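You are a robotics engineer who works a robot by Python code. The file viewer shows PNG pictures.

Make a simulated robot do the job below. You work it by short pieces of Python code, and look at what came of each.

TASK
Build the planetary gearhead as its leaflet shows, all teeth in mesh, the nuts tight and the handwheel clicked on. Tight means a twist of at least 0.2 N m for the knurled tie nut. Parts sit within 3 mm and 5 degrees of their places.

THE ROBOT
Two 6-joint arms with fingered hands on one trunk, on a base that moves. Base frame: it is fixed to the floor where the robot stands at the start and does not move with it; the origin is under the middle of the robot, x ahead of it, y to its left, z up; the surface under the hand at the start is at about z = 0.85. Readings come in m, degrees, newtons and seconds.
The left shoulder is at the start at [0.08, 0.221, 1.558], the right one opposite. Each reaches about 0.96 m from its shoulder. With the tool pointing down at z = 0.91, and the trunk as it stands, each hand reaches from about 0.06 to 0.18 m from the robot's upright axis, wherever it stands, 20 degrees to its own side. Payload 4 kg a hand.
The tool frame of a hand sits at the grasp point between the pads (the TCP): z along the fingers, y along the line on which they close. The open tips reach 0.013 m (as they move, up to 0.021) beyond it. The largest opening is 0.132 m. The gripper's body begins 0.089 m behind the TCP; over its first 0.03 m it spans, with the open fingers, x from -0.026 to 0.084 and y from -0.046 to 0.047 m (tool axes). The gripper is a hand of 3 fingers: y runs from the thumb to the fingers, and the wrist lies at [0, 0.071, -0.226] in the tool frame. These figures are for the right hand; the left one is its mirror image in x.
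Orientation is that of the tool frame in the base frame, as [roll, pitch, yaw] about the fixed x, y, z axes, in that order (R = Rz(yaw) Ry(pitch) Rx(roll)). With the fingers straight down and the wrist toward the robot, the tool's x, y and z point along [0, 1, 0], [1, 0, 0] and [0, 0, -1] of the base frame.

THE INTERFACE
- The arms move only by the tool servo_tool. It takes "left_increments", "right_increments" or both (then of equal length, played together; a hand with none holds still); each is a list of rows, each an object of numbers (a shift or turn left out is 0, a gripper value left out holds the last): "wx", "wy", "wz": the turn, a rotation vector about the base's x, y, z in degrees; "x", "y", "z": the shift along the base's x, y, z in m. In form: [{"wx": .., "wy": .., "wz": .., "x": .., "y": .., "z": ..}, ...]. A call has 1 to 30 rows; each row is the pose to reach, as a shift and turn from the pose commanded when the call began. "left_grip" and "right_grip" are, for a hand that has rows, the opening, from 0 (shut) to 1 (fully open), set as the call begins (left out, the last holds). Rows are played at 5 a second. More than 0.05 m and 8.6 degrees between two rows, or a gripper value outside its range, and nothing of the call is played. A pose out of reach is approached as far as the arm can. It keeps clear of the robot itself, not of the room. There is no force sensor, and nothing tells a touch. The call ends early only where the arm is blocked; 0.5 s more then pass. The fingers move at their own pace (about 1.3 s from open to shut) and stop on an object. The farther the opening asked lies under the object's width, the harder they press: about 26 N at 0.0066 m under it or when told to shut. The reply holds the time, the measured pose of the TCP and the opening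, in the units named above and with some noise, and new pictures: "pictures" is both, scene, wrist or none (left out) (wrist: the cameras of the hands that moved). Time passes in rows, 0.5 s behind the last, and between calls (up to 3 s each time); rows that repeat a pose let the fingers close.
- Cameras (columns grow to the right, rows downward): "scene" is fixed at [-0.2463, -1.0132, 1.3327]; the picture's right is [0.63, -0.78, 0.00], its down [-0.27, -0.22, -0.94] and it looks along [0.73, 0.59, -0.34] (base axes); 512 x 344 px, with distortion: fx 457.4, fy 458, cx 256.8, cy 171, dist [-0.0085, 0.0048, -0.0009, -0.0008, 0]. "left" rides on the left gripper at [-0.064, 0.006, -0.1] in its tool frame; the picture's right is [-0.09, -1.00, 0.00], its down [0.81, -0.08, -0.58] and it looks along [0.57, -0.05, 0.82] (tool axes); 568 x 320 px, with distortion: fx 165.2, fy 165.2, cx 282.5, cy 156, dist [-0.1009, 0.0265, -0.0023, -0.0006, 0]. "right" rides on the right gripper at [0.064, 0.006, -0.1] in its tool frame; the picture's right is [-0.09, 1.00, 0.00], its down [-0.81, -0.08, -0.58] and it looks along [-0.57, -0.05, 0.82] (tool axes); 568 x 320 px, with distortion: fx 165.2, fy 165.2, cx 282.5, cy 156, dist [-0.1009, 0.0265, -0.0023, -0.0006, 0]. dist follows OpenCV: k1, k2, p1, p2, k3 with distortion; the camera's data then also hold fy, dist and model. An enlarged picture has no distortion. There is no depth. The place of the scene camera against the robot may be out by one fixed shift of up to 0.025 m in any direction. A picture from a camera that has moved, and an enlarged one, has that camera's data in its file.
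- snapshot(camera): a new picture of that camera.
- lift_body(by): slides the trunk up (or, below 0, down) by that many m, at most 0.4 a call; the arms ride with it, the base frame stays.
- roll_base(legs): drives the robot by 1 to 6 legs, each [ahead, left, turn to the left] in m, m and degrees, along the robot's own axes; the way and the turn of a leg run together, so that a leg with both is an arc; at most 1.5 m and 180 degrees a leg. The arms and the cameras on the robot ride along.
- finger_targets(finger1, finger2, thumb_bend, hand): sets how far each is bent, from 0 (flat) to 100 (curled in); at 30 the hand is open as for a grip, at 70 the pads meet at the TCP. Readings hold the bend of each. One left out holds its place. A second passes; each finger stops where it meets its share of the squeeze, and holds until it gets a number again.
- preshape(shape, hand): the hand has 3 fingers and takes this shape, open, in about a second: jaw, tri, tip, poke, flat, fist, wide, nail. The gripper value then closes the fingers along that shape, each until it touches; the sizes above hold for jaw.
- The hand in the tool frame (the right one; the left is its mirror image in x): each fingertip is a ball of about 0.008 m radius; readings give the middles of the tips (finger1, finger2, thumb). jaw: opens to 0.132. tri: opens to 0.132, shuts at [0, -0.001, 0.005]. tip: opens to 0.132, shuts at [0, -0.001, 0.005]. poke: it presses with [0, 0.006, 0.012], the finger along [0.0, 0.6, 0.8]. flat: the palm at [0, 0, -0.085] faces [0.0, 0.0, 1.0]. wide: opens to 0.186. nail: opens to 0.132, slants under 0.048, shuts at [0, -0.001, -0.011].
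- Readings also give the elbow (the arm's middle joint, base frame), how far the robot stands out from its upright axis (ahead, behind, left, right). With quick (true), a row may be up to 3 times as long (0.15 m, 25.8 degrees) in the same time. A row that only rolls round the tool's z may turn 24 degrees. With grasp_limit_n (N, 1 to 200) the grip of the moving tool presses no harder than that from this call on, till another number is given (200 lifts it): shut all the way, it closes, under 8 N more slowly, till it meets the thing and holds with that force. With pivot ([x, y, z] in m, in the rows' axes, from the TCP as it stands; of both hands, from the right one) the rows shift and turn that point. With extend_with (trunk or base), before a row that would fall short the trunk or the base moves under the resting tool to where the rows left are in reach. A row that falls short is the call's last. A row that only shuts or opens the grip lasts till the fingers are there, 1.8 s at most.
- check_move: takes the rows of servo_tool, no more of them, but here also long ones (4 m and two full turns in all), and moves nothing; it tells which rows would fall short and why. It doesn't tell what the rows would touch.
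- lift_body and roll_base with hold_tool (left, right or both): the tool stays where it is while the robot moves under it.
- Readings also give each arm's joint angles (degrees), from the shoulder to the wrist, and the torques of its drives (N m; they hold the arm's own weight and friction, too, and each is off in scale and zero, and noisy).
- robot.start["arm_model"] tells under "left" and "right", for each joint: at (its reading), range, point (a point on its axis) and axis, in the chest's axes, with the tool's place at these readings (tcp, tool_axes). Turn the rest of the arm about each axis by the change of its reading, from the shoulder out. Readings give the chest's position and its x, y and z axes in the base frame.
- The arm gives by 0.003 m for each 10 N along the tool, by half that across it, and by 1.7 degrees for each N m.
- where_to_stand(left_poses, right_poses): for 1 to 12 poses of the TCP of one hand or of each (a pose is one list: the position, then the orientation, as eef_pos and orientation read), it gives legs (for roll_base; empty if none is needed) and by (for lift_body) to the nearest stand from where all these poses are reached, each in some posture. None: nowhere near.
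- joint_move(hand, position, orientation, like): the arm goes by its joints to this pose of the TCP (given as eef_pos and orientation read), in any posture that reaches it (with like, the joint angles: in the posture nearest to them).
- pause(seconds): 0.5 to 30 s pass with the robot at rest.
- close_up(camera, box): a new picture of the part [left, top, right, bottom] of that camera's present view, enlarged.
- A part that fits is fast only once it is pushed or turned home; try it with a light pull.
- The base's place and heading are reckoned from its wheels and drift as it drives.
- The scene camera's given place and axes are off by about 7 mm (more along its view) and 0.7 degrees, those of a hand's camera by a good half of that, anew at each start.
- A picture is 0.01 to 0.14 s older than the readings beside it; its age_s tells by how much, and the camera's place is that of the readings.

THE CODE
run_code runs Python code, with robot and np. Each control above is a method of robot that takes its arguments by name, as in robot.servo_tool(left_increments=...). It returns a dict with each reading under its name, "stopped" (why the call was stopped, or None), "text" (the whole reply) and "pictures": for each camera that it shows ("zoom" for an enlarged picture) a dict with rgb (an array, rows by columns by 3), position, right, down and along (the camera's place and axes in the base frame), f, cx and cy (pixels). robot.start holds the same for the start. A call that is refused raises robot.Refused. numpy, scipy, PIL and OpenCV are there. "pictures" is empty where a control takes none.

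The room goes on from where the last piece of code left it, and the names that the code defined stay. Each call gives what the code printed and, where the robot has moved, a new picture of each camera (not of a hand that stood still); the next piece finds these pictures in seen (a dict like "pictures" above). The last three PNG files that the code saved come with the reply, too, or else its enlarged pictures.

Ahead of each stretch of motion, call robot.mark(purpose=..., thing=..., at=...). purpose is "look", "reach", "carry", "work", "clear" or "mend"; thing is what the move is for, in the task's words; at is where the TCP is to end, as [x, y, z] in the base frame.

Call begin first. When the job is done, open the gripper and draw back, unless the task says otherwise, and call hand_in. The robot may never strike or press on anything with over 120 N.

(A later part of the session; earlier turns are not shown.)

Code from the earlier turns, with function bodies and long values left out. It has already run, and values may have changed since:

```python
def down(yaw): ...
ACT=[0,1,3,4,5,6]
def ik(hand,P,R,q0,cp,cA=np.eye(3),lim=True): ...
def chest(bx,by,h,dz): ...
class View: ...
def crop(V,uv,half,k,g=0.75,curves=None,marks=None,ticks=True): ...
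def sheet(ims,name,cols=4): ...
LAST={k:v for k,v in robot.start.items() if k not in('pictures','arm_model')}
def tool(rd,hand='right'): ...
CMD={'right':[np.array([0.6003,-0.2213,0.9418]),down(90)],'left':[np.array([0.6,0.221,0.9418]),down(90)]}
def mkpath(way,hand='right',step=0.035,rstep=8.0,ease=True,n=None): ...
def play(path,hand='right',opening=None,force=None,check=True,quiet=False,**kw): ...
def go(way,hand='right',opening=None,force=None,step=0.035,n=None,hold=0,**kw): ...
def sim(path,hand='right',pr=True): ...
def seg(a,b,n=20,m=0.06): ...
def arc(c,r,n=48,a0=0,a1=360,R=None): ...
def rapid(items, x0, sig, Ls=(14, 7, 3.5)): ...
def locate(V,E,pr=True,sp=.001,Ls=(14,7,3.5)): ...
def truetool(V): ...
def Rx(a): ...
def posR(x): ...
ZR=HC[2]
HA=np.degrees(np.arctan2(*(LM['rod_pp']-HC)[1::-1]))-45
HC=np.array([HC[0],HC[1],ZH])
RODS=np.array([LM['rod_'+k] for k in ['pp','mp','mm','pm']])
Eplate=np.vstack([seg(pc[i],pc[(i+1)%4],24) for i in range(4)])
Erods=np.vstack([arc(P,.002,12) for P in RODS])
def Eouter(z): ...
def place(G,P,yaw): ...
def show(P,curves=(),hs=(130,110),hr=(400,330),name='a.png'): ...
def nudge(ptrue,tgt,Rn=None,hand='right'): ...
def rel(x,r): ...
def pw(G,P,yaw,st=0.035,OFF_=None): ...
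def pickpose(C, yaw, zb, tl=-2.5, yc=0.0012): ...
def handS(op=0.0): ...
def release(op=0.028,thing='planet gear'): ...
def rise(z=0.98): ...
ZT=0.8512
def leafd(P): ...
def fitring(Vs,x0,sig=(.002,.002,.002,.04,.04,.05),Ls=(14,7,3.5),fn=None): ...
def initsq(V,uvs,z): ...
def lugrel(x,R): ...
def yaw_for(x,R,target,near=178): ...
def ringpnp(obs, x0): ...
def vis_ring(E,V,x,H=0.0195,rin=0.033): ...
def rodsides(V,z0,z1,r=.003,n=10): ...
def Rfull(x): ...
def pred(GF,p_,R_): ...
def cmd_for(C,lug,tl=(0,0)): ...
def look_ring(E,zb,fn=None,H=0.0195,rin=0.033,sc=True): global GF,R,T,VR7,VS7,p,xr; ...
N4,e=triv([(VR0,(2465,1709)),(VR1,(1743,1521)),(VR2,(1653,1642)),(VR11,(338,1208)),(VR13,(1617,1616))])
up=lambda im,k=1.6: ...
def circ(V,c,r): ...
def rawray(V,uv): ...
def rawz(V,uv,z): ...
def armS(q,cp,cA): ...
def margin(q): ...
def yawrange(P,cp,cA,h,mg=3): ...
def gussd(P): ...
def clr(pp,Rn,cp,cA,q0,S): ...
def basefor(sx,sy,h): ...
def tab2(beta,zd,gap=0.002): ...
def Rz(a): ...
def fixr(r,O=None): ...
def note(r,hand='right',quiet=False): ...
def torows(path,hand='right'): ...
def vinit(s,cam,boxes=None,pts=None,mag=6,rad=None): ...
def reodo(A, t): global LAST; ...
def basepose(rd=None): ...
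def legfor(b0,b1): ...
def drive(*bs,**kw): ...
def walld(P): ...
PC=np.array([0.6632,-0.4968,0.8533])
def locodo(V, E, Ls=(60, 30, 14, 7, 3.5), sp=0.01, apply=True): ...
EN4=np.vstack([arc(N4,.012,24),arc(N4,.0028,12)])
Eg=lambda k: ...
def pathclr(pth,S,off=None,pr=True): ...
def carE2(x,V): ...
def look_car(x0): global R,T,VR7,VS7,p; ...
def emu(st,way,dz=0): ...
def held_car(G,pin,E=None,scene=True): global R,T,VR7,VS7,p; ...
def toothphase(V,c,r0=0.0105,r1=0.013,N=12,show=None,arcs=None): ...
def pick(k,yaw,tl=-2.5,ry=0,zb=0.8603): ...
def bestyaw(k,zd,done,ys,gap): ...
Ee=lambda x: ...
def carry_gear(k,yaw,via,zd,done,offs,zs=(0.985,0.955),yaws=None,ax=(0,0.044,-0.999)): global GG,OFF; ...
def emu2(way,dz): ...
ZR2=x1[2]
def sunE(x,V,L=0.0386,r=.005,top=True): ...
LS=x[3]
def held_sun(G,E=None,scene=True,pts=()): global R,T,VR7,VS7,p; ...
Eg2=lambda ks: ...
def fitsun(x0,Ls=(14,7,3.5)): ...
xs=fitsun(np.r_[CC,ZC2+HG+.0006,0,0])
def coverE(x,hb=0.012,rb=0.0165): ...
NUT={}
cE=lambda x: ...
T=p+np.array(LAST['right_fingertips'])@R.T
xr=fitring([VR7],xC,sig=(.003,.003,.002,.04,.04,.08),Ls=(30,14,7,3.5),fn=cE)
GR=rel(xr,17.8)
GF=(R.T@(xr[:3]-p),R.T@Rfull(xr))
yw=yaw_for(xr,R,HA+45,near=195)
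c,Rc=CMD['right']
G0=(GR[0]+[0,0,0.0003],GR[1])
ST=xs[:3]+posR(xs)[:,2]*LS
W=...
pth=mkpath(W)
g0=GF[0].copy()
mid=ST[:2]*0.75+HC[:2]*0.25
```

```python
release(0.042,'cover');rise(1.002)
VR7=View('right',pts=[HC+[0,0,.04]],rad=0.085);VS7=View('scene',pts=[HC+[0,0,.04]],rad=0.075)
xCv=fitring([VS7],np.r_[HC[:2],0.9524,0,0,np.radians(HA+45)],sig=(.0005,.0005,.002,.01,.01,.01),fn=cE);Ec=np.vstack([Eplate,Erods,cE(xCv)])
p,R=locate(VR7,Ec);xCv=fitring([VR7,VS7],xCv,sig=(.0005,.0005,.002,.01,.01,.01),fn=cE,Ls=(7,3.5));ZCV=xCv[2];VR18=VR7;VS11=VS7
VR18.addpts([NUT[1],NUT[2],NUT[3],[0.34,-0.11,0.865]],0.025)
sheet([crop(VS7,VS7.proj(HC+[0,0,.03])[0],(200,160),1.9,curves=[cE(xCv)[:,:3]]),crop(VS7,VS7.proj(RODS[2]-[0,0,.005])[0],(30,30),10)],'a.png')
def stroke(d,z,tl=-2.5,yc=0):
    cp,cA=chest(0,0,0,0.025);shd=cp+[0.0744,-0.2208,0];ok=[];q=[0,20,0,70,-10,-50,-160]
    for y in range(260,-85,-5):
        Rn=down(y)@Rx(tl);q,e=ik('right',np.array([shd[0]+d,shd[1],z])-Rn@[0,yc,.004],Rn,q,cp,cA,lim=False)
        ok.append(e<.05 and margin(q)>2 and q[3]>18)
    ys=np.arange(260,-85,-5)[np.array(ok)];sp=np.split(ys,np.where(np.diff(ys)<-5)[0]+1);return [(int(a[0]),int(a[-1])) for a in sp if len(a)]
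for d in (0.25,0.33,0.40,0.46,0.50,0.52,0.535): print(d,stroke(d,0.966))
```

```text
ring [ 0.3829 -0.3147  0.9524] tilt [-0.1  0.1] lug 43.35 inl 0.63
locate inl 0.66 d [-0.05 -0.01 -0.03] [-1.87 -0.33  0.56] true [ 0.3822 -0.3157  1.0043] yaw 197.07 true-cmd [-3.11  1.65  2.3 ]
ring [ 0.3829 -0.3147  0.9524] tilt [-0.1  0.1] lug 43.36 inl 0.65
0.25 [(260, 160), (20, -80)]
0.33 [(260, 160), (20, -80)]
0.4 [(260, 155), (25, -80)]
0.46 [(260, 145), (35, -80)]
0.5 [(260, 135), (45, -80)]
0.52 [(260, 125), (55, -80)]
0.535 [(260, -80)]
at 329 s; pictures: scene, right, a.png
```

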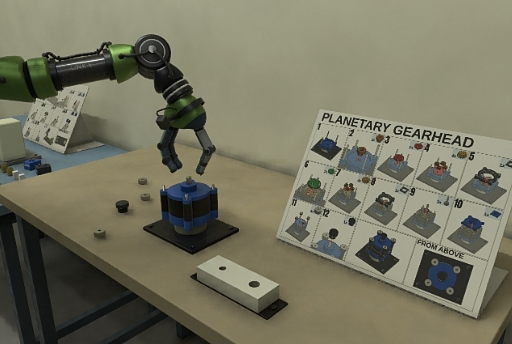

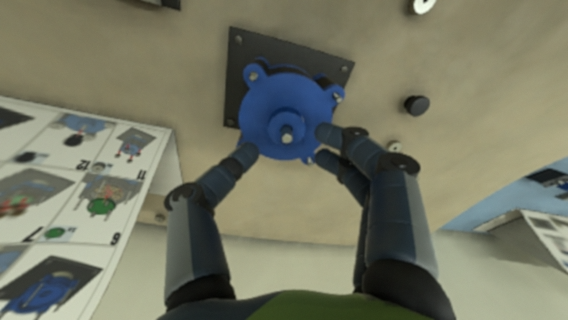

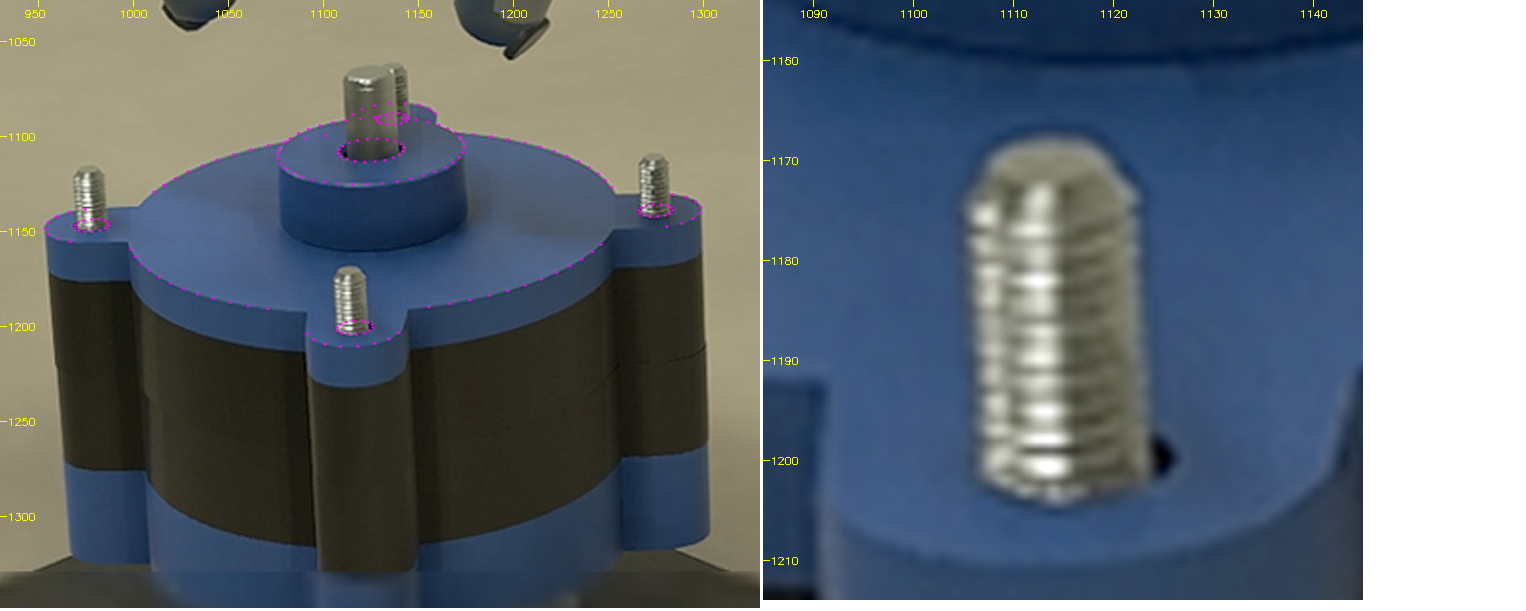

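```python
pp=np.r_[N4[:2],0.863];Sn=handS(6)
for sx in (0.24,0.27,0.30):
  for yw_ in (170,185,200,215):
    Rn=down(yw_)@Rx(-2.5);wr=pp+Rn@[0,.0706,-.2256];Dh=np.sqrt(0.713**2-(1.583-wr[2])**2);sy=wr[1]+np.sqrt(max(Dh**2-(wr[0]-sx)**2,0))
    b=basefor(sx,sy,40);cp,cA=chest(*b,40,0.025);q,e,cl,cw=clr(pp,Rn,cp,cA,[55,35,0,25,-40,-60,-100],Sn)
    print(sx,yw_,'base',b.round(3),'leg %.2f'%np.hypot(*(b-[.23,.21])),'leaf %.0f wall %.0f'%(cl*1e3,cw*1e3),q[ACT].round(0),round(e,2))
print()
KN=np.array([0.339,-0.11,0.875])
for st in [(-0.055,-0.014,40),(-0.05,-0.05,15),(-0.08,-0.04,20),(-0.1,-0.03,25),(-0.06,-0.08,10)]:
    st=np.array(st,float);cp,cA=chest(*st,0.025);shd=cp+cA.T@[0.0744,-0.2208,0]
    print(st,shd[:2].round(3),[(round(np.hypot(*(P_-shd)[:2]),2),round(np.degrees(np.arctan2(*(P_-shd)[1::-1])))) for P_ in list(RODS)+[NUT[1],NUT[2],NUT[3],KN]])
    print('   ',[emu(st,[(NUT[1]+[0,0,.05],y),(NUT[1],y)]) for y in (175,200)],[emu(st,[(np.r_[RODS[1][:2],0.975],y)]) for y in (190,)])
```

```text
0.24 170 base [ 0.036 -0.401] leg 0.64 leaf 33 wall 15 [ 40.  41.  12. -41. -67. -59.] 0.1
0.24 185 base [ 0.036 -0.334] leg 0.58 leaf 8 wall 24 [ 48.  33.  28. -43. -60. -80.] 0.0
0.24 200 base [ 0.036 -0.262] leg 0.51 leaf 2 wall 19 [ 56.  33.  28. -44. -46. -99.] 0.0
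0.24 215 base [ 0.036 -0.227] leg 0.48 leaf -4 wall 15 [  61.   33.   28.  -37.  -34. -120.] 0.0
0.27 170 base [ 0.066 -0.264] leg 0.50 leaf 18 wall 19 [ 56.  33.  28. -42. -64. -75.] 0.0
0.27 185 base [ 0.066 -0.215] leg 0.46 leaf 13 wall 24 [ 61.  33.  28. -44. -52. -91.] 0.0
0.27 200 base [ 0.066 -0.183] leg 0.43 leaf 7 wall 19 [  66.   33.   28.  -42.  -40. -108.] 0.0
0.27 215 base [ 0.066 -0.163] leg 0.41 leaf -1 wall 15 [  69.   33.   28.  -32.  -30. -130.] 0.0
0.3 170 base [ 0.096 -0.183] leg 0.41 leaf 26 wall 20 [ 65.  33.  28. -44. -58. -82.] 0.0
0.3 185 base [ 0.096 -0.151] leg 0.39 leaf 22 wall 24 [ 69.  33.  28. -44. -47. -97.] 0.0
0.3 200 base [ 0.096 -0.128] leg 0.36 leaf 14 wall 19 [  72.   33.   28.  -39.  -36. -116.] 0.0
0.3 215 base [ 0.096 -0.115] leg 0.35 leaf 4 wall 15 [  75.   33.   28.  -27.  -28. -140.] 0.0

[-0.055 -0.014 40.   ] [ 0.149 -0.131] [(np.float64(0.31), -28), (np.float64(0.24), -36), (np.float64(0.29), -49), (np.float64(0.35), -39), (np.float64(0.1), -28), (np.float64(0.28), 8), (np.float64(0.38), 22), (np.float64(0.19), 6)]
    [" row 2, 3 (row 2: the arm would meet the robot's body; short by 0.14 m and 1.0 deg", " row 2, 3 (row 2: the arm would meet the robot's body; short by 0.158 m and 7.0 de"] ['ok']
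[-0.05 -0.05 15.  ] [ 0.085 -0.242] [(np.float64(0.34), -6), (np.float64(0.26), -7), (np.float64(0.28), -23), (np.float64(0.35), -19), (np.float64(0.16), 23), (np.float64(0.38), 24), (np.float64(0.49), 32), (np.float64(0.29), 28)]
    ['ok', " row 2, 3 (row 2: the arm would meet the robot's body; short by 0.192 m and 15.0 d"] ['ok']
[-0.08 -0.04 20.  ] [ 0.071 -0.22 ] [(np.float64(0.36), -9), (np.float64(0.28), -11), (np.float64(0.3), -26), (np.float64(0.37), -21), (np.float64(0.17), 14), (np.float64(0.38), 20), (np.float64(0.49), 29), (np.float64(0.29), 22)]
    ['ok', " row 2, 3 (row 2: the arm would meet the robot's body; short by 0.147 m and 11.0 d"] ['ok']
[-0.1  -0.03 25.  ] [ 0.066 -0.196] [(np.float64(0.37), -13), (np.float64(0.29), -16), (np.float64(0.32), -29), (np.float64(0.39), -24), (np.float64(0.17), 6), (np.float64(0.38), 16), (np.float64(0.48), 26), (np.float64(0.29), 18)]
    ['ok', " row 2, 3 (row 2: the arm would meet the robot's body; short by 0.115 m and 8.0 de"] ['ok']
[-0.06 -0.08 10.  ] [ 0.058 -0.283] [(np.float64(0.36), 1), (np.float64(0.29), 2), (np.float64(0.29), -13), (np.float64(0.37), -11), (np.float64(0.21), 31), (np.float64(0.42), 27), (np.float64(0.53), 34), (np.float64(0.33), 32)]
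    ['ok', 'ok'] ['ok']
at 329 s; pictures: scene
```

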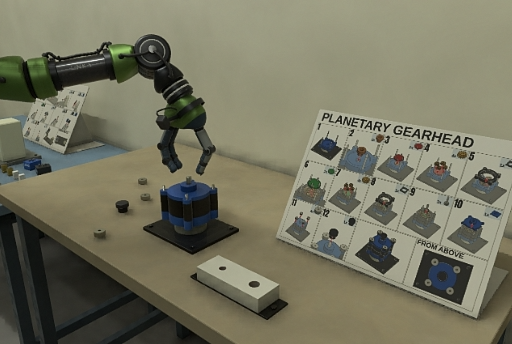

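```python
Rn=down(172)@Rx(-2.5);wr=pp+Rn@[0,.0706,-.2256];Dh=np.sqrt(0.713**2-(1.583-wr[2])**2);sx=0.30;sy=wr[1]+np.sqrt(Dh**2-(wr[0]-sx)**2);S3=np.r_[basefor(sx,sy,40.2),40.2];print(S3)
b0=basepose();dS3=np.r_[S3[:2]-b0[:2],0];end=np.array([0.715,-0.405,0.985])
W=[(end-dS3+[-0.08,-0.035,0.012],189),(end-dS3,down(182))];pth=mkpath(W);Q=sim(pth)
cp,cA=np.array(LAST['chest position']),LAST['chest axes'];print([round(clr(end-dS3*(1-s),down(182),cp+dS3*s,cA,[50,10,0,90,-40,-90,-100],Sn)[2]*1e3) for s in np.linspace(0,1,6)])
robot.mark(purpose='reach',thing='knurled tie nut',at=[float(N4[0]),float(N4[1]),0.864])
play(pth,opening=0.034);r=drive(S3)
VR7=View('right',pts=[N4,PC,[0.60,-0.495,0.853],[0.66,-0.56,0.853]],rad=0.05)
Eleaf2=np.vstack([seg(PC,PC+[-.10,0.0032,0],20),seg(PC,PC+[-.008,-.25,0],30)]);EL=np.vstack([Eleaf2,EN4,EN4]);VR7.addpts([[0.655,-0.68,0.853]],0.07)
x=locodo(VR7,EL,apply=False)
sheet([crop(VR7,VR7.proj(np.array([0.7,-0.55,0.86]))[0],(800,450),.8,curves=[EL[:,:3]])],'a.png')
```

```text
[ 0.0958 -0.1788 40.2   ]
n 7 min [  46.  -19.   92.  -40.  -90. -130.    0.] max [  67.     5.   118.   -28.3  -72.5 -100.1    0. ]
[186, 154, 127, 102, 81, 73]
t330.6 pos [ 0.5622 -0.2395  0.9896] yaw 182.1 err mm [-1.8  1.2  4.6] deg [-0.3 -0.3  0.1] open 0.0323 q [  46.    4.   93.  -40.  -90. -100.] tq [ 0.2  8.2  9.6 -0.4 -0.4 -0.1] chest 1.5814 
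t333.3 pos [ 0.7141 -0.4024  0.989 ] yaw 182.1 err mm [-2.5 -0.6  4. ] deg [-0.4 -0.1  0. ] open 0.0323 q [  46.    4.   93.  -40.  -90. -100.] tq [ 1.2  9.  10.3 -0.5 -0.3 -0.3] chest 1.5816 
legs [[ 0.009 -0.222 -0.01 ]] base [ 0.0977 -0.1769 40.3154] [0.0932, -0.1749, 40.9] [0.581, 0.29, 0.293, 0.63] None
odo inl 0.73 [-0.01 -0.03  0.01] [-1.7 -2.3 -0. ] sd 0.06 [0.48 0.41 0.46]
at 333 s; pictures: scene, right, left, a.png
```

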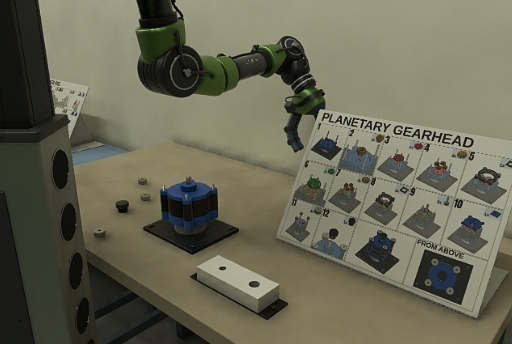

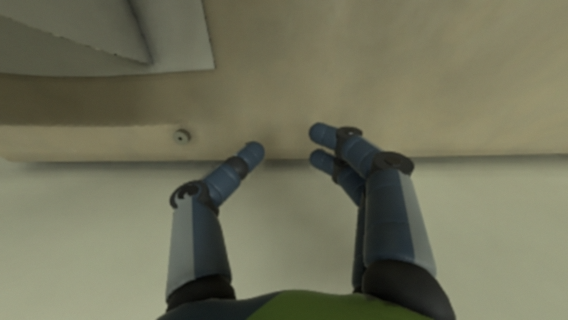

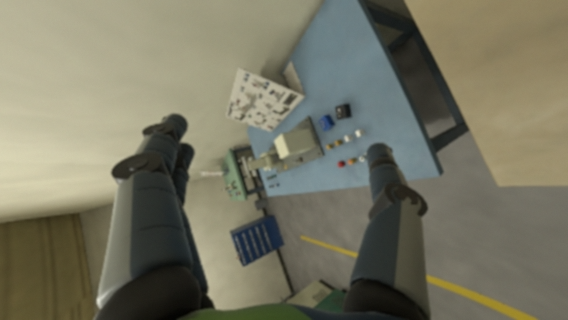

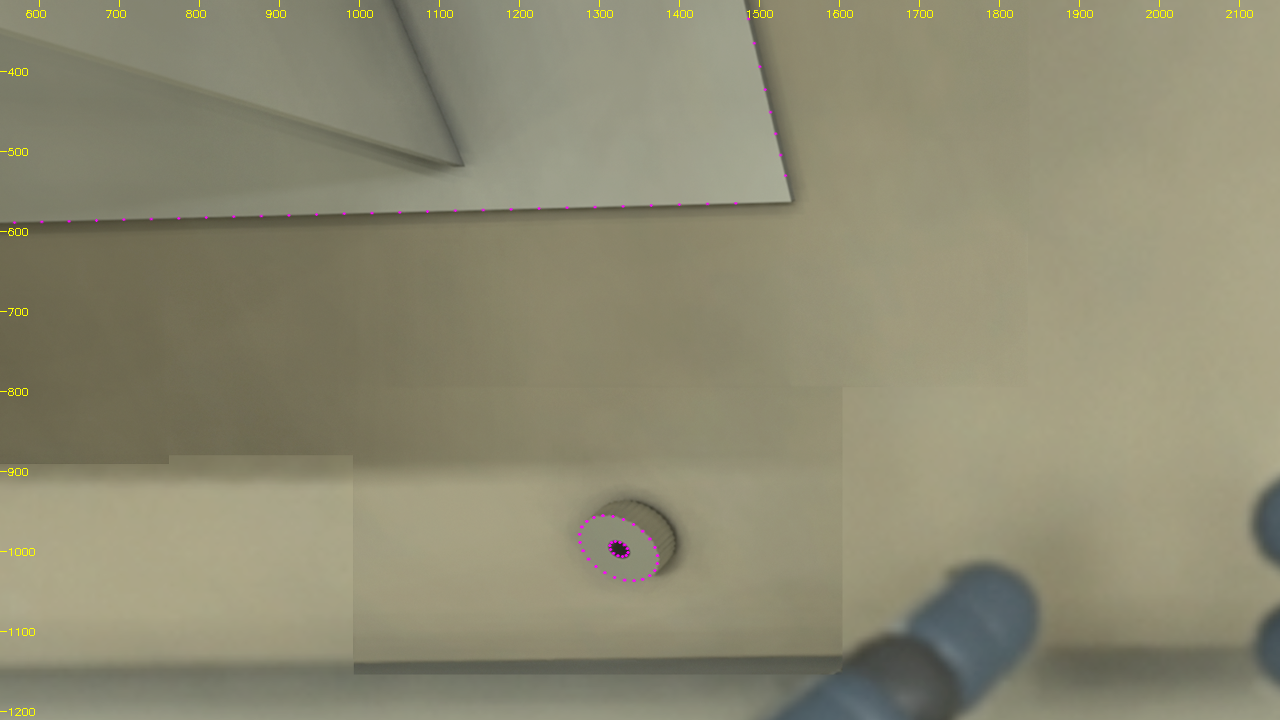

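```python
VR7.d=np.zeros(6);x=locodo(VR7,EL);p,R=truetool(VR7);print(basepose(),(p-CMD['right'][0])*1e3)
def nutE(x,V=None): Rb=posR(x);return np.vstack([arc(x[:3],.012,40,R=Rb),arc(x[:3],.0031,20,R=Rb)])
def look_n(C,scene=True):
    global VR7,VS7,p,R,T
    VR7=View('right',pts=[C],rad=0.035)
    if scene: VS7=View('scene',pts=[C+[0,0,.02]],rad=0.055)
    x,fr,sd=rapid([(VR7,lambda x:(nutE(np.r_[C,0,0]),x))],np.zeros(6),[np.radians(.1)]*3+[.0012,.0012,.0005],(28,14,7,3.5));VR7.d=x
    p,R=truetool(VR7);T=p+np.array(LAST['right_fingertips'])@R.T
    print('inl %.2f'%fr,'d',(x[3:]*1e3).round(1),'true',p,'true-cmd',((p-CMD['right'][0])*1e3).round(1),'nut in tool',(R.T@(C-p)*1e3).round(1),'tips over table',((T[:,2]-ZT)*1e3).round(1))
OFF=np.array([-0.002,-0.001,0.002]);pp,Rn=pickpose(N4,172,0.880);pp=pp-OFF
W=[((0.745,-0.47,0.962),177),(pp+[-0.002,0.025,0.045],173,.03),(pp+[0,0.001,0.012],Rn,.015),(pp,Rn,.007)]
pth=mkpath(W);o=pathclr(pth,Sn,pr=False);print(o[:,4].round(0),o[:,5].min(),o[-1]);assert o[:,4].min()>18 and o[:,5].min()>14
play(pth);look_n(N4,False)
sheet([crop(VR7,VR7.proj(N4)[0],(400,300),1.1,curves=[nutE(np.r_[N4,0,0])[:,:3]])],'a.png')
```

```text
odo inl 0.73 [-0.01 -0.03  0.01] [-1.7 -2.3 -0. ] sd 0.06 [0.48 0.41 0.46]
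[ 0.096  -0.1792 40.3206] [-3.7321 -1.1529  3.3225]
[60. 48. 45. 52. 59. 48. 39. 32. 28. 26. 26.] 21.220988845536507 [ 759.224  -578.8237  881.5442  172.       25.6562   21.837    66.1087   28.2459   40.7352  -40.7894  -62.8008  -90.5232    0.    ]
t336.6 pos [ 0.7555 -0.5798  0.8861] yaw 172.2 err mm [-3.7 -0.9  4.6] deg [-0.3 -0.2  0.2] open 0.0323 q [ 66.  26.  44. -40. -64. -92.] tq [-0.3 12.6  9.4 -0.3 -0.6 -0.2] chest 1.5816 
inl 0.78 d [ 1.6 -0.7 -0.8] true [ 0.7565 -0.581   0.8829] true-cmd [-2.7 -2.1  1.3] nut in tool [-0.5  1.9 18. ] tips over table [28.2 26.9 26.5]
at 337 s; pictures: scene, right, a.png
```

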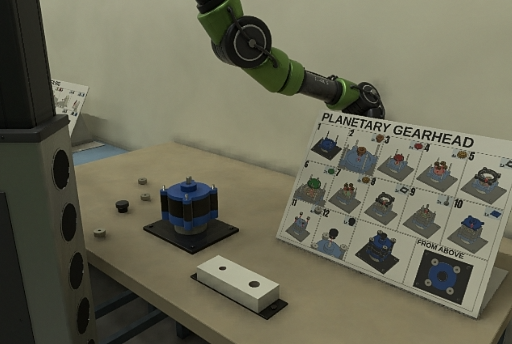

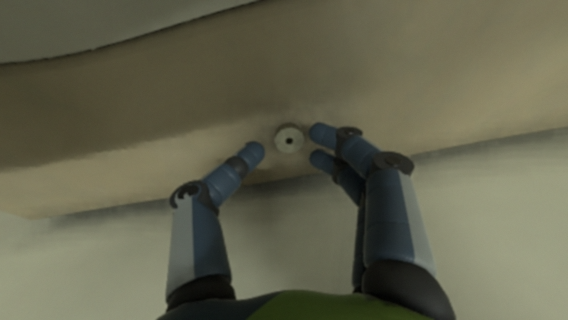

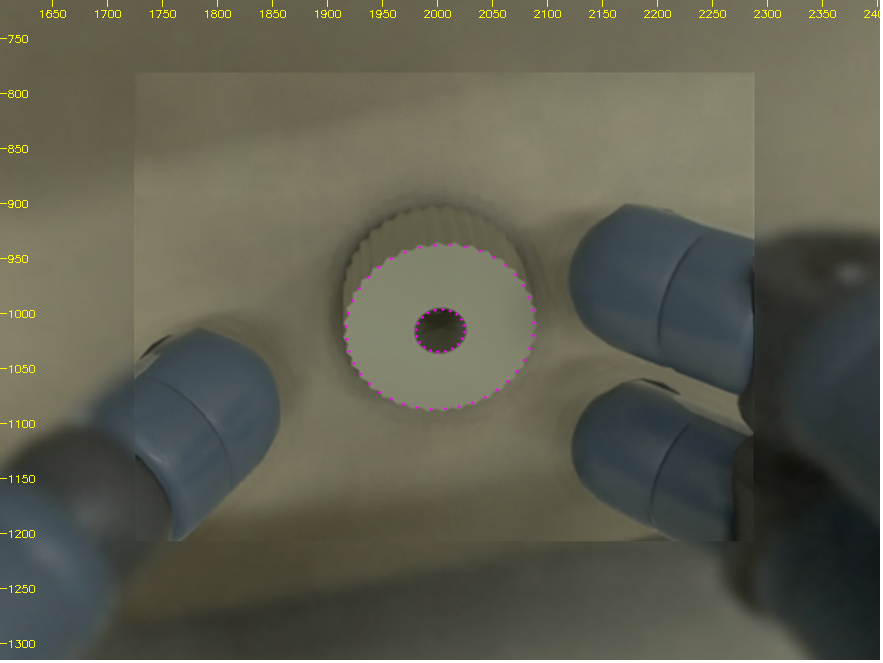

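```python
def pick_n(C,yaw,zb=0.8603,tl=-2.5,dz=None):
    pp,Rn=pickpose(C,yaw,zb,tl,yc=0.0);pt=p.copy()
    if dz is not None: pt[2]=CMD['right'][0][2]+dz
    w=nudge(pt,pp,Rn)
    go([(w[0]+[0,0,0.009],Rn),(w[0],Rn,0.004)],step=0.006)
    go([(CMD['right'][0],None)],opening=0.0,force=8,n=1)
    print(LAST['right_fingertips'],LAST['right_bend']);assert 0.012<LAST['right_opening']<0.024
pick_n(N4,172,dz=0.0024)
VR7=View('right',pts=[N4],rad=0.03);p,R=truetool(VR7);T=p+np.array(LAST['right_fingertips'])@R.T
xn,fr,sd=rapid([(VR7,lambda x:(nutE(x),None))],np.r_[p+R@[0,0,-.001],0,0],[.002,.002,.001,.03,.03],Ls=(28,14,7,3.5));print(fr);GN=rel(xn,12)
sheet([crop(VR7,VR7.proj(xn[:3])[0],(300,240),1.3,curves=[nutE(xn)[:,:3]])],'a.png')
```

```text
t338.2 pos [ 0.7564 -0.5766  0.8641] yaw 172.2 err mm [-3.7 -0.1  2.6] deg [-0.3 -0.1  0.2] open 0.0323 q [ 66.  30.  35. -42. -60. -87.] tq [ 1.2 13.   6.9 -0.4 -0.4 -0.2] chest 1.5816 
t339.4 pos [ 0.756  -0.5766  0.8637] yaw 172.2 err mm [-4.1 -0.1  2.2] deg [-0.3 -0.1  0.2] open 0.016 q [ 66.  30.  35. -43. -59. -87.] tq [ 0.6 12.7  7.8 -0.3 -0.4 -0.1] chest 1.5816 
[[0.0122, 0.0142, 0.005], [-0.011, 0.0161, 0.0054], [0.0003, -0.0181, 0.0039]] [66.0, 65.0, 64.0]
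0.9166666666666666
in tool [ 0.09  0.31 -1.98] [ 0.018  0.037 -0.999] tips radial/above [(6.7, -6.2), (7.4, -7.0), (6.2, -6.5)]
at 339 s; pictures: scene, right, a.png
```

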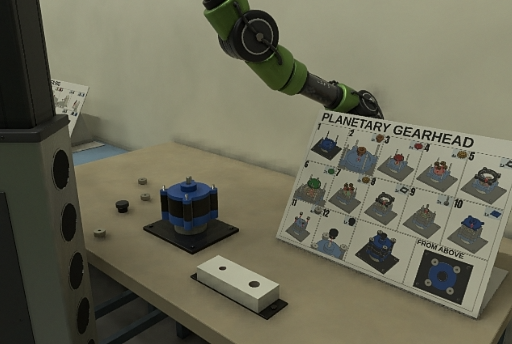

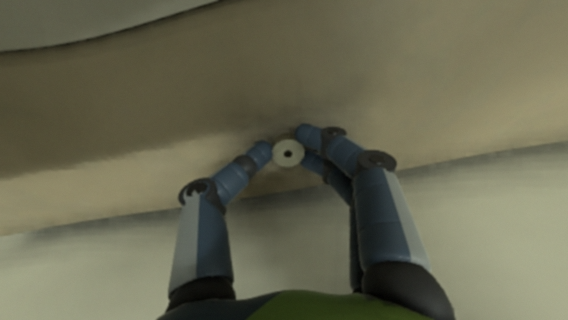

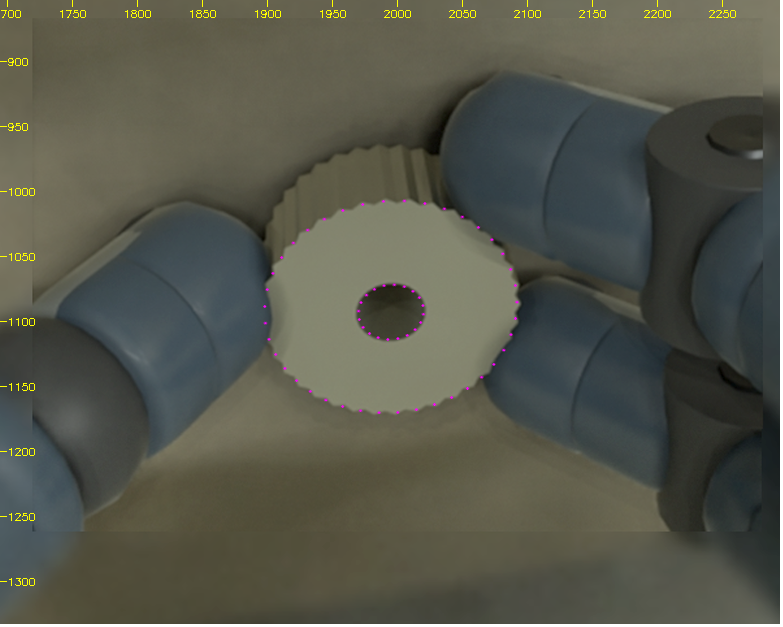

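```python
S4=np.array([-0.09,-0.05,15.]);b0=basepose();A=Rz(b0[2]-S4[2]);endP=np.array([RODS[3][0]+0.004,RODS[3][1]+0.002,0.997]);P_=A@(endP-np.r_[S4[:2],0])+np.r_[b0[:2],0]-OFF;print(P_)
c,Rc=CMD['right'];Re=down(246)@Rx(-2.5)
W=[(c+[0,0,0.008],Rc,.005),(c+[0,0.004,0.035],Rc,.015),((0.752,-0.51,0.945),down(176)@Rx(-2.5)),((0.735,-0.41,0.975),down(194)@Rx(-2.5)),(P_,Re)]
pth=mkpath(W);o=pathclr(pth,handS(0),pr=False);print(o[:,4].round(0),o[:,5].min(),o[-1]);assert o[:,4].min()>18 and o[:,5].min()>14
q,e=ik('right',P_,Re,o[-1,[6,7,7,8,9,10,11]]*[1,1,0,1,1,1,1],LAST['chest position'],LAST['chest axes'],lim=False)
Sa=np.vstack([armS(q,LAST['chest position'],LAST['chest axes']),np.c_[P_+Sn[:,:3]@Re.T,Sn[:,3]]]);lg=legfor(b0,S4);m=[];tr=[]
for s in np.linspace(0.05,1,8):
    th=lg[2]*s;d=Rz(b0[2]+th/2)@np.r_[lg[:2],0]*s*np.sin(np.radians(th/2))/np.radians(th/2);f=lambda X:(X-np.r_[b0[:2],0])@Rz(th).T+np.r_[b0[:2],0]+d;m.append((leafd(f(Sa[:,:3]))-Sa[:,3]).min());tr.append(np.r_[f(P_)[:2],np.hypot(*(b0[:2]+d[:2]-[.23,.21]))])
print(np.round(m,3),np.round(tr,3));assert min(m)>0.03
robot.mark(purpose='carry',thing='knurled tie nut',at=[float(RODS[3][0]),float(RODS[3][1]),0.975])
play(pth);r=drive(S4)
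VR7=View('right',pts=[HC+[0,0,.04]],rad=0.1);x=locodo(VR7,Ec,apply=False)
sheet([crop(VR7,VR7.proj(HC+[0,0,.04])[0],(700,500),.8,curves=[Ec[:,:3]])],'a.png')
```

```text
[ 0.692  -0.2341  0.995 ]
[ 24.  24.  26.  31.  42.  58.  46.  42.  50.  63.  78.  95. 112. 130. 148. 166. 174.] 20.411360458029083 [ 691.9711 -234.0888  995.      246.      173.829    85.8367   25.8345   -5.5156  105.2227  -23.8017  -70.4413 -139.4217    0.    ]
[0.165 0.144 0.132 0.131 0.126 0.115 0.116 0.13 ] [[ 0.68  -0.243  0.413]
 [ 0.647 -0.265  0.411]
 [ 0.613 -0.285  0.41 ]
 [ 0.577 -0.303  0.41 ]
 [ 0.54  -0.319  0.41 ]
 [ 0.503 -0.332  0.41 ]
 [ 0.465 -0.343  0.411]
 [ 0.426 -0.352  0.412]]
t343.4 pos [ 0.6869 -0.2341  0.9987] yaw 246.2 err mm [-5.  -0.   3.7] deg [-0.3 -0.3  0.2] open 0.0158 q [  26.   -6.  107.  -24.  -70. -140.] tq [-0.1  6.7 10.2 -0.1 -0.  -0.2] chest 1.5814 
t346.1 pos [ 0.4179 -0.354   0.9996] yaw 220.5 err mm [-3.5  1.6  4.6] deg [-0.  -0.3  0.3] open 0.0158 q [  26.   -7.  107.  -24.  -70. -140.] tq [ 0.6  6.  10.6 -0.1  0.  -0.1] chest 1.5812 
legs [[ -0.105   0.204 -25.316]] base [-0.0919 -0.0484 14.5455] [-0.0923, -0.046, 15.2] [0.582, 0.29, 0.291, 0.487] None
odo inl 0.64 [0.08 0.01 0.13] [ 3.9  3.1 -0.8] sd 0.04 [0.13 0.14 0.1 ]
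at 346 s; pictures: scene, right, left, a.png
```

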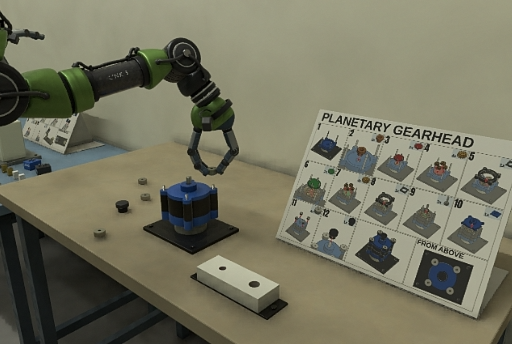

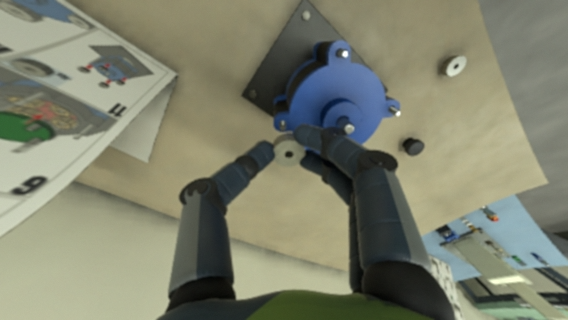

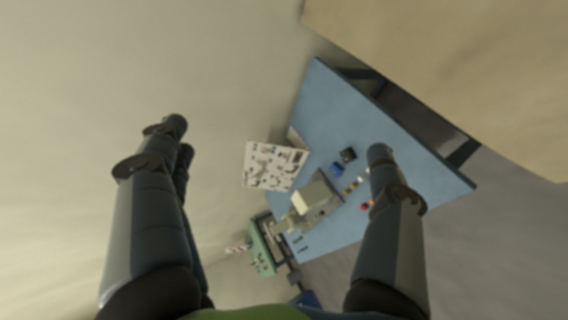

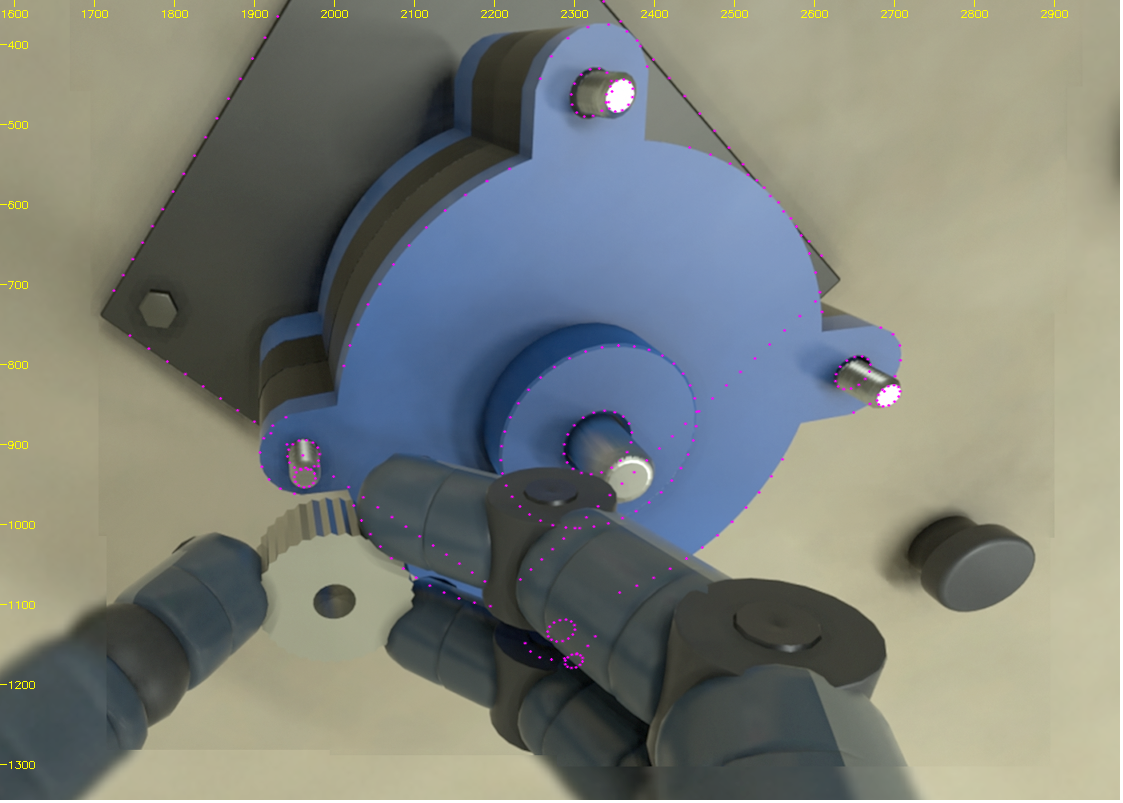

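```python
VR7.d=np.zeros(6);x=locodo(VR7,Ec);print(basepose())
HN=0.014
def nutE2(x,V):
    Rb=posR(x);c=x[:3];a=Rb[:,2];t=V.pose()[1];v=t-c;v-=a*(v@a);az=np.degrees(np.arctan2(v[1],v[0]))
    return np.vstack([arc(c,.012,40,R=Rb),arc(c,.0031,24,R=Rb),arc(c-a*.011,.012,14,az-60,az+60,R=Rb)])
def fitnut(x0,Vs=None,sig=(.002,.002,.002,.04,.04),Ls=(20,14,7,3.5)):
    x,fr,sd=rapid([(V,(lambda x,V=V:(nutE2(x,V),None))) for V in Vs or (VR7,VS7)],x0,sig,Ls=Ls);return x,fr
def held_nut(G,E,show_=True):
    global VR7,VS7,p,R,T,xn
    p0,R0=tool(LAST,'right');c=p0+R0@G[0]
    VR7=View('right',pts=[HC+[0,0,.045]],rad=0.09);VR7.addpts([c],0.025);VS7=View('scene',pts=[c],rad=0.04)
    p,R=locate(VR7,E,Ls=(20,14,7,3.5),sp=.0015);T=p+np.array(LAST['right_fingertips'])@R.T;a=R@G[1]
    xn,fr=fitnut(np.r_[p+R@G[0],-a[1],a[0]]);print('nut',xn[:3],np.degrees(xn[3:]).round(1),round(fr,2));G=rel(xn,12)
    if show_: show(xn[:3]-[0,0,.008],[nutE(xn),Erods],hs=(110,80),hr=(400,300))
    return G
GN=held_nut((np.array([0,0.0003,-0.0012]),np.array([0,0.04,-0.999])),Ec)
cp,cA=LAST['chest position'],LAST['chest axes']
def yr(k,z,G):
    ok=[];q=LAST['right_joint angles']
    for y in range(256,120,-2):
        q,e=ik('right',*place(G,np.r_[RODS[k][:2],z],y),q,cp,cA,lim=False)
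        if e<.05 and margin(q)>2.5: ok.append(y)
    return max(ok),min(ok)
print([(yr(k,0.979,GN),yr(k,0.967,GN)) for k in range(4)])
```

```text
odo inl 0.64 [0.08 0.01 0.13] [ 3.9  3.1 -0.8] sd 0.04 [0.13 0.14 0.1 ]
[-0.0888 -0.0463 14.6777]
locate inl 0.61 d [ 0.08  0.   -0.01] [-0.07  0.01 -0.87] true [ 0.4213 -0.3507  0.9981] yaw 220.54 true-cmd [-3.95  1.6   3.13]
nut [ 0.4215 -0.3496  0.9992] [-1.6 -0.2] 0.6
in tool [-0.95  0.74 -1.03] [-0.02   0.061 -0.998] tips radial/above [(7.0, -5.5), (6.7, -5.3), (5.2, -5.8)]
[((254, 152), (254, 148)), ((254, 154), (254, 150)), ((240, 138), (240, 136)), ((244, 138), (244, 136))]
at 346 s; pictures: a.png
```

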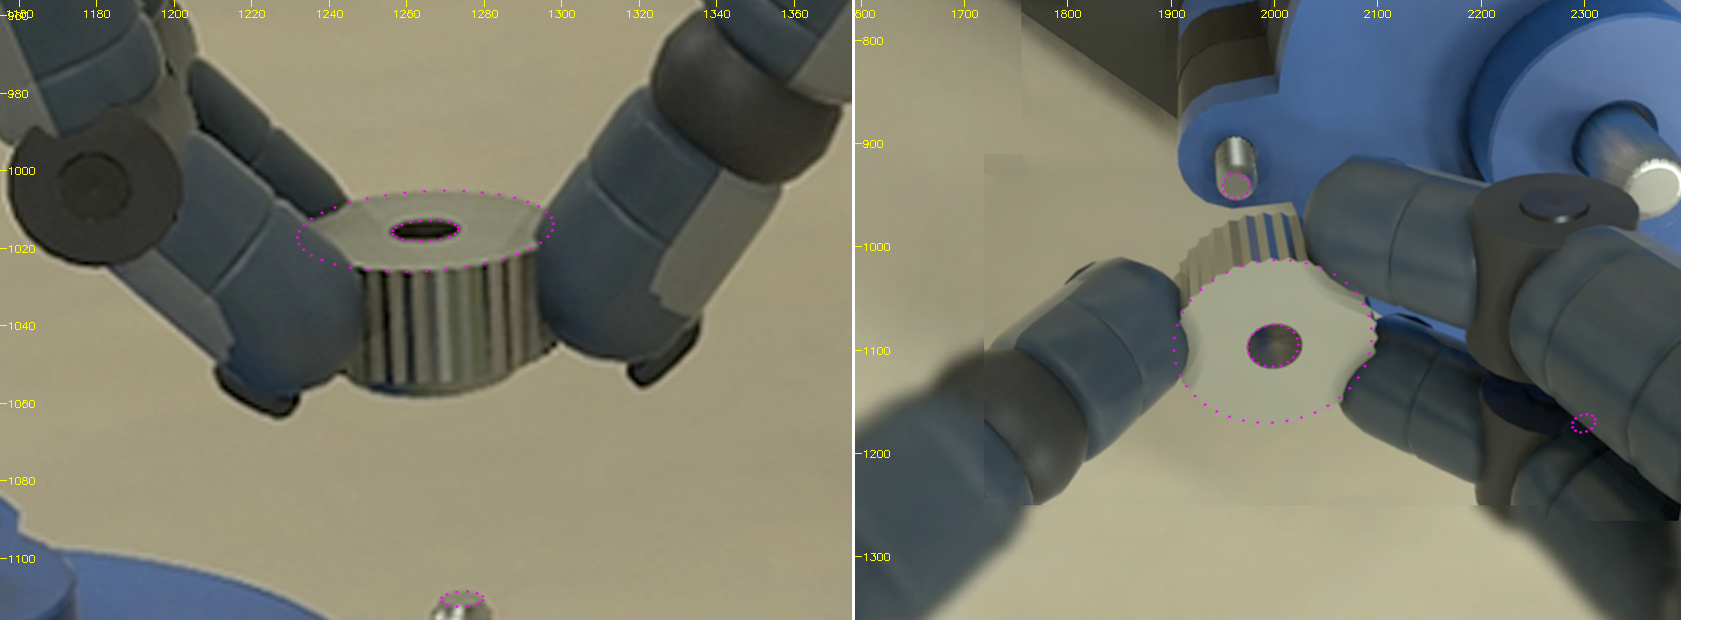

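```python
def ncmd(G,P,yaw):
    pp,Rn=place(G,P,yaw);return CMD['right'][0]+pp-p,CMD['right'][1]@R.T@Rn
GN=(GN[0],np.array([-0.012,0.055,-0.998]));K=3
w=ncmd(GN,np.r_[RODS[K][:2],ZR+HN+0.003],240);go([(w[0]+[0,0,.004],w[1]),w],step=0.006)
GN=held_nut(GN,Ec);print('bottom - rod',(xn[:3]-posR(xn)[:,2]*HN-RODS[K])*1e3)
```

```text
t347.6 pos [ 0.4195 -0.3557  0.9802] yaw 240.2 err mm [-4.4  1.5  3.7] deg [-0.  -0.4  0.4] open 0.0158 q [  31.   -8.  105.   -9.  -61. -164.] tq [ 1.1  5.6 10.7  0.1  0.3 -0.2] chest 1.5820000000000003 
locate inl 0.48 d [0.05 0.06 0.03] [ 0.13  0.65 -1.34] true [ 0.4182 -0.3557  0.9804] yaw 240.03 true-cmd [-5.71  1.56  3.86]
nut [ 0.4179 -0.3545  0.9814] [-0.2  0.3] 0.58
in tool [-0.93  0.89 -0.95] [-0.018  0.053 -0.998] tips radial/above [(6.8, -5.5), (6.6, -5.4), (5.4, -5.6)]
bottom - rod [-1.9857 -0.0124  3.6602]
at 348 s; pictures: scene, right, a.png
```

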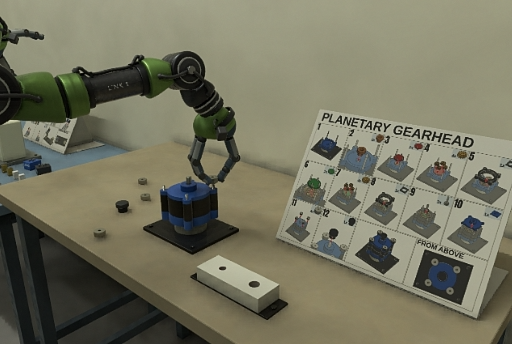

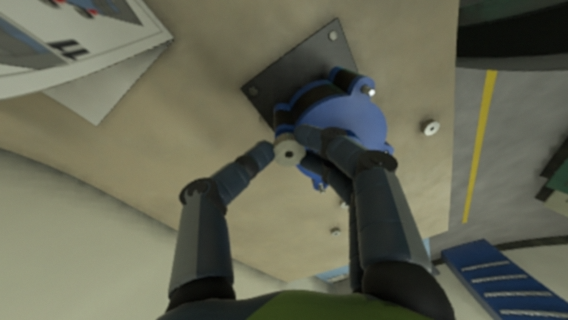

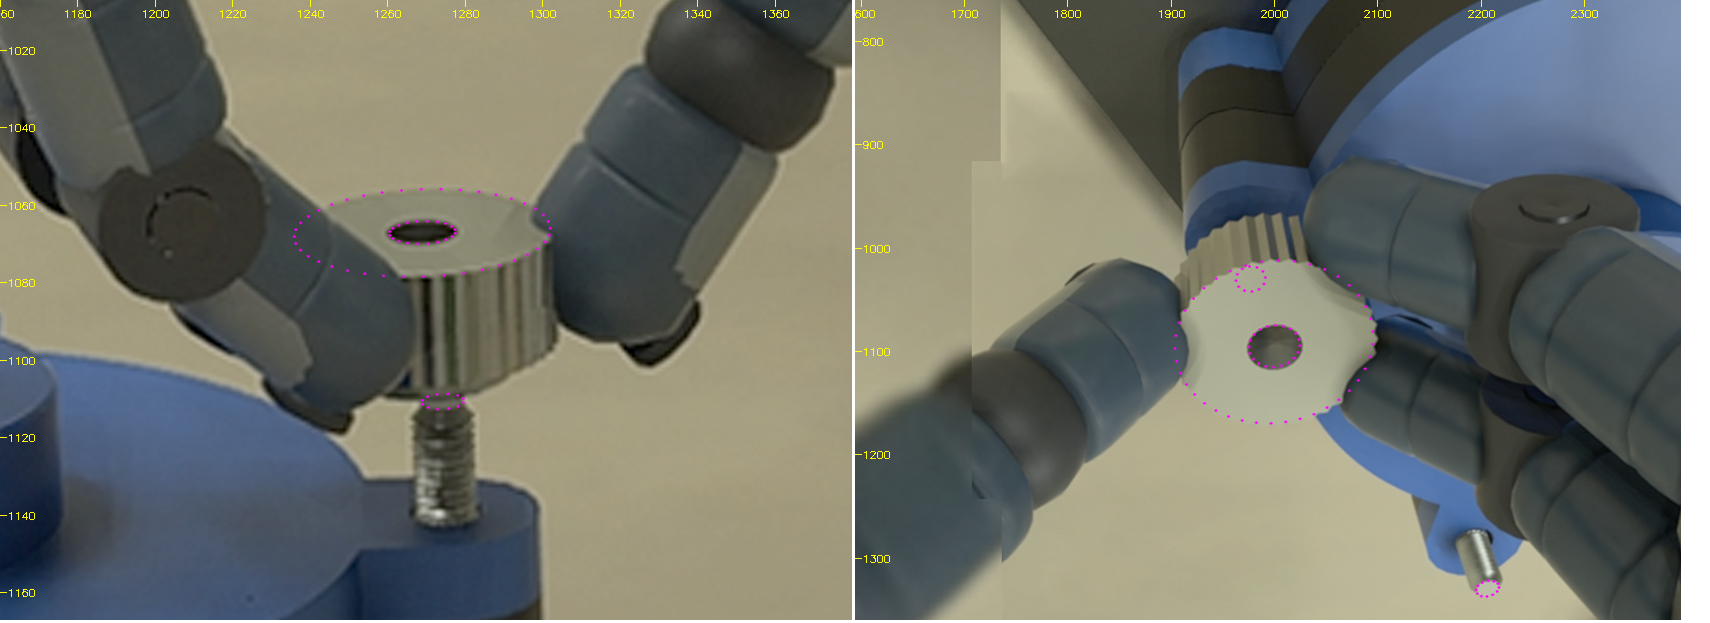

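```python
play([ncmd(GN,np.r_[RODS[K][:2],ZR+HN+dz],240) for dz in (0.002,0.0005,-0.001,-0.002,-0.003)])
GN=held_nut(GN,Ec);print('bottom - rod',(xn[:3]-posR(xn)[:,2]*HN-RODS[K])*1e3)
```

```text
t349.8 pos [ 0.4216 -0.3566  0.9735] yaw 240.1 err mm [-4.2  0.6  3.7] deg [-0.2 -0.1  0.3] open 0.0158 q [  31.   -7.  103.   -9.  -60. -164.] tq [ 0.3  6.9 10.1  0.1 -0.  -0.2] chest 1.5820000000000003 
locate inl 0.51 d [ 0.04 -0.02  0.03] [-0.35  0.09  0.7 ] true [ 0.4204 -0.3559  0.9723] yaw 239.99 true-cmd [-5.48  1.39  2.45]
nut [ 0.42   -0.3547  0.9734] [-0.1  0.3] 0.61
in tool [-0.82  0.95 -1.05] [-0.019  0.051 -0.999] tips radial/above [(6.7, -5.6), (6.6, -5.5), (5.4, -5.7)]
bottom - rod [ 0.0778 -0.2633 -4.3041]
at 350 s; pictures: scene, right, a.png
```

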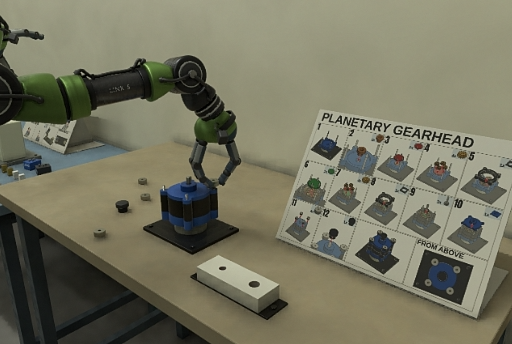

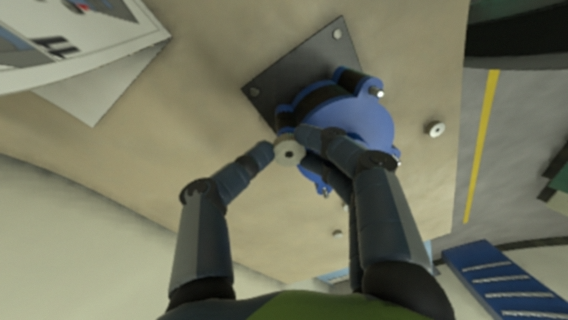

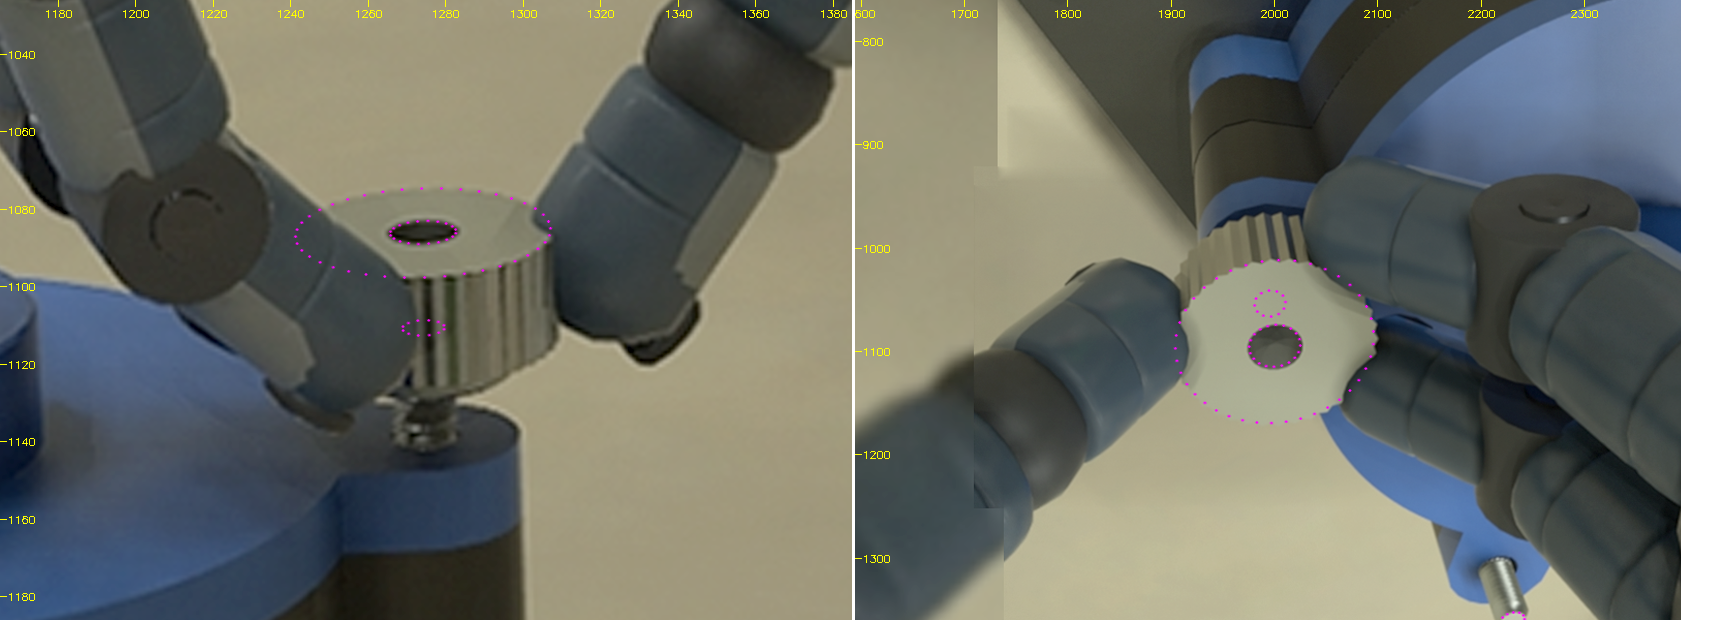

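```python
play([ncmd(GN,np.r_[RODS[K][:2],z],240) for z in (0.972,0.9707,0.9695,0.9685)])
GN=held_nut(GN,Ec);print('bottom - rod',(xn[:3]-posR(xn)[:,2]*HN-RODS[K])*1e3,'gap',(xn[2]-HN-ZCV)*1e3)
```

```text
t350.9 pos [ 0.4222 -0.3554  0.9699] yaw 240.1 err mm [-3.5  1.6  5. ] deg [-0.  -0.2  0.3] open 0.014 q [  31.   -7.  103.   -8.  -59. -164.] tq [-0.6  6.8  8.8  0.1  0.5 -0.1] chest 1.5814000000000001 
locate inl 0.51 d [ 0.05 -0.01  0.04] [-1.18  0.56  0.29] true [ 0.42   -0.3558  0.9694] yaw 240.03 true-cmd [-5.75  1.27  4.44]
nut [ 0.4196 -0.3546  0.9706] [ 0.8 -0. ] 0.55
in tool [-0.82  0.95 -1.15] [-0.009  0.044 -0.999] tips radial/above [(6.7, -5.7), (6.5, -5.8), (5.5, -5.6)]
bottom - rod [-0.2729  0.0767 -7.1099] gap 4.158445422971835
at 351 s; pictures: scene, right, a.png
```

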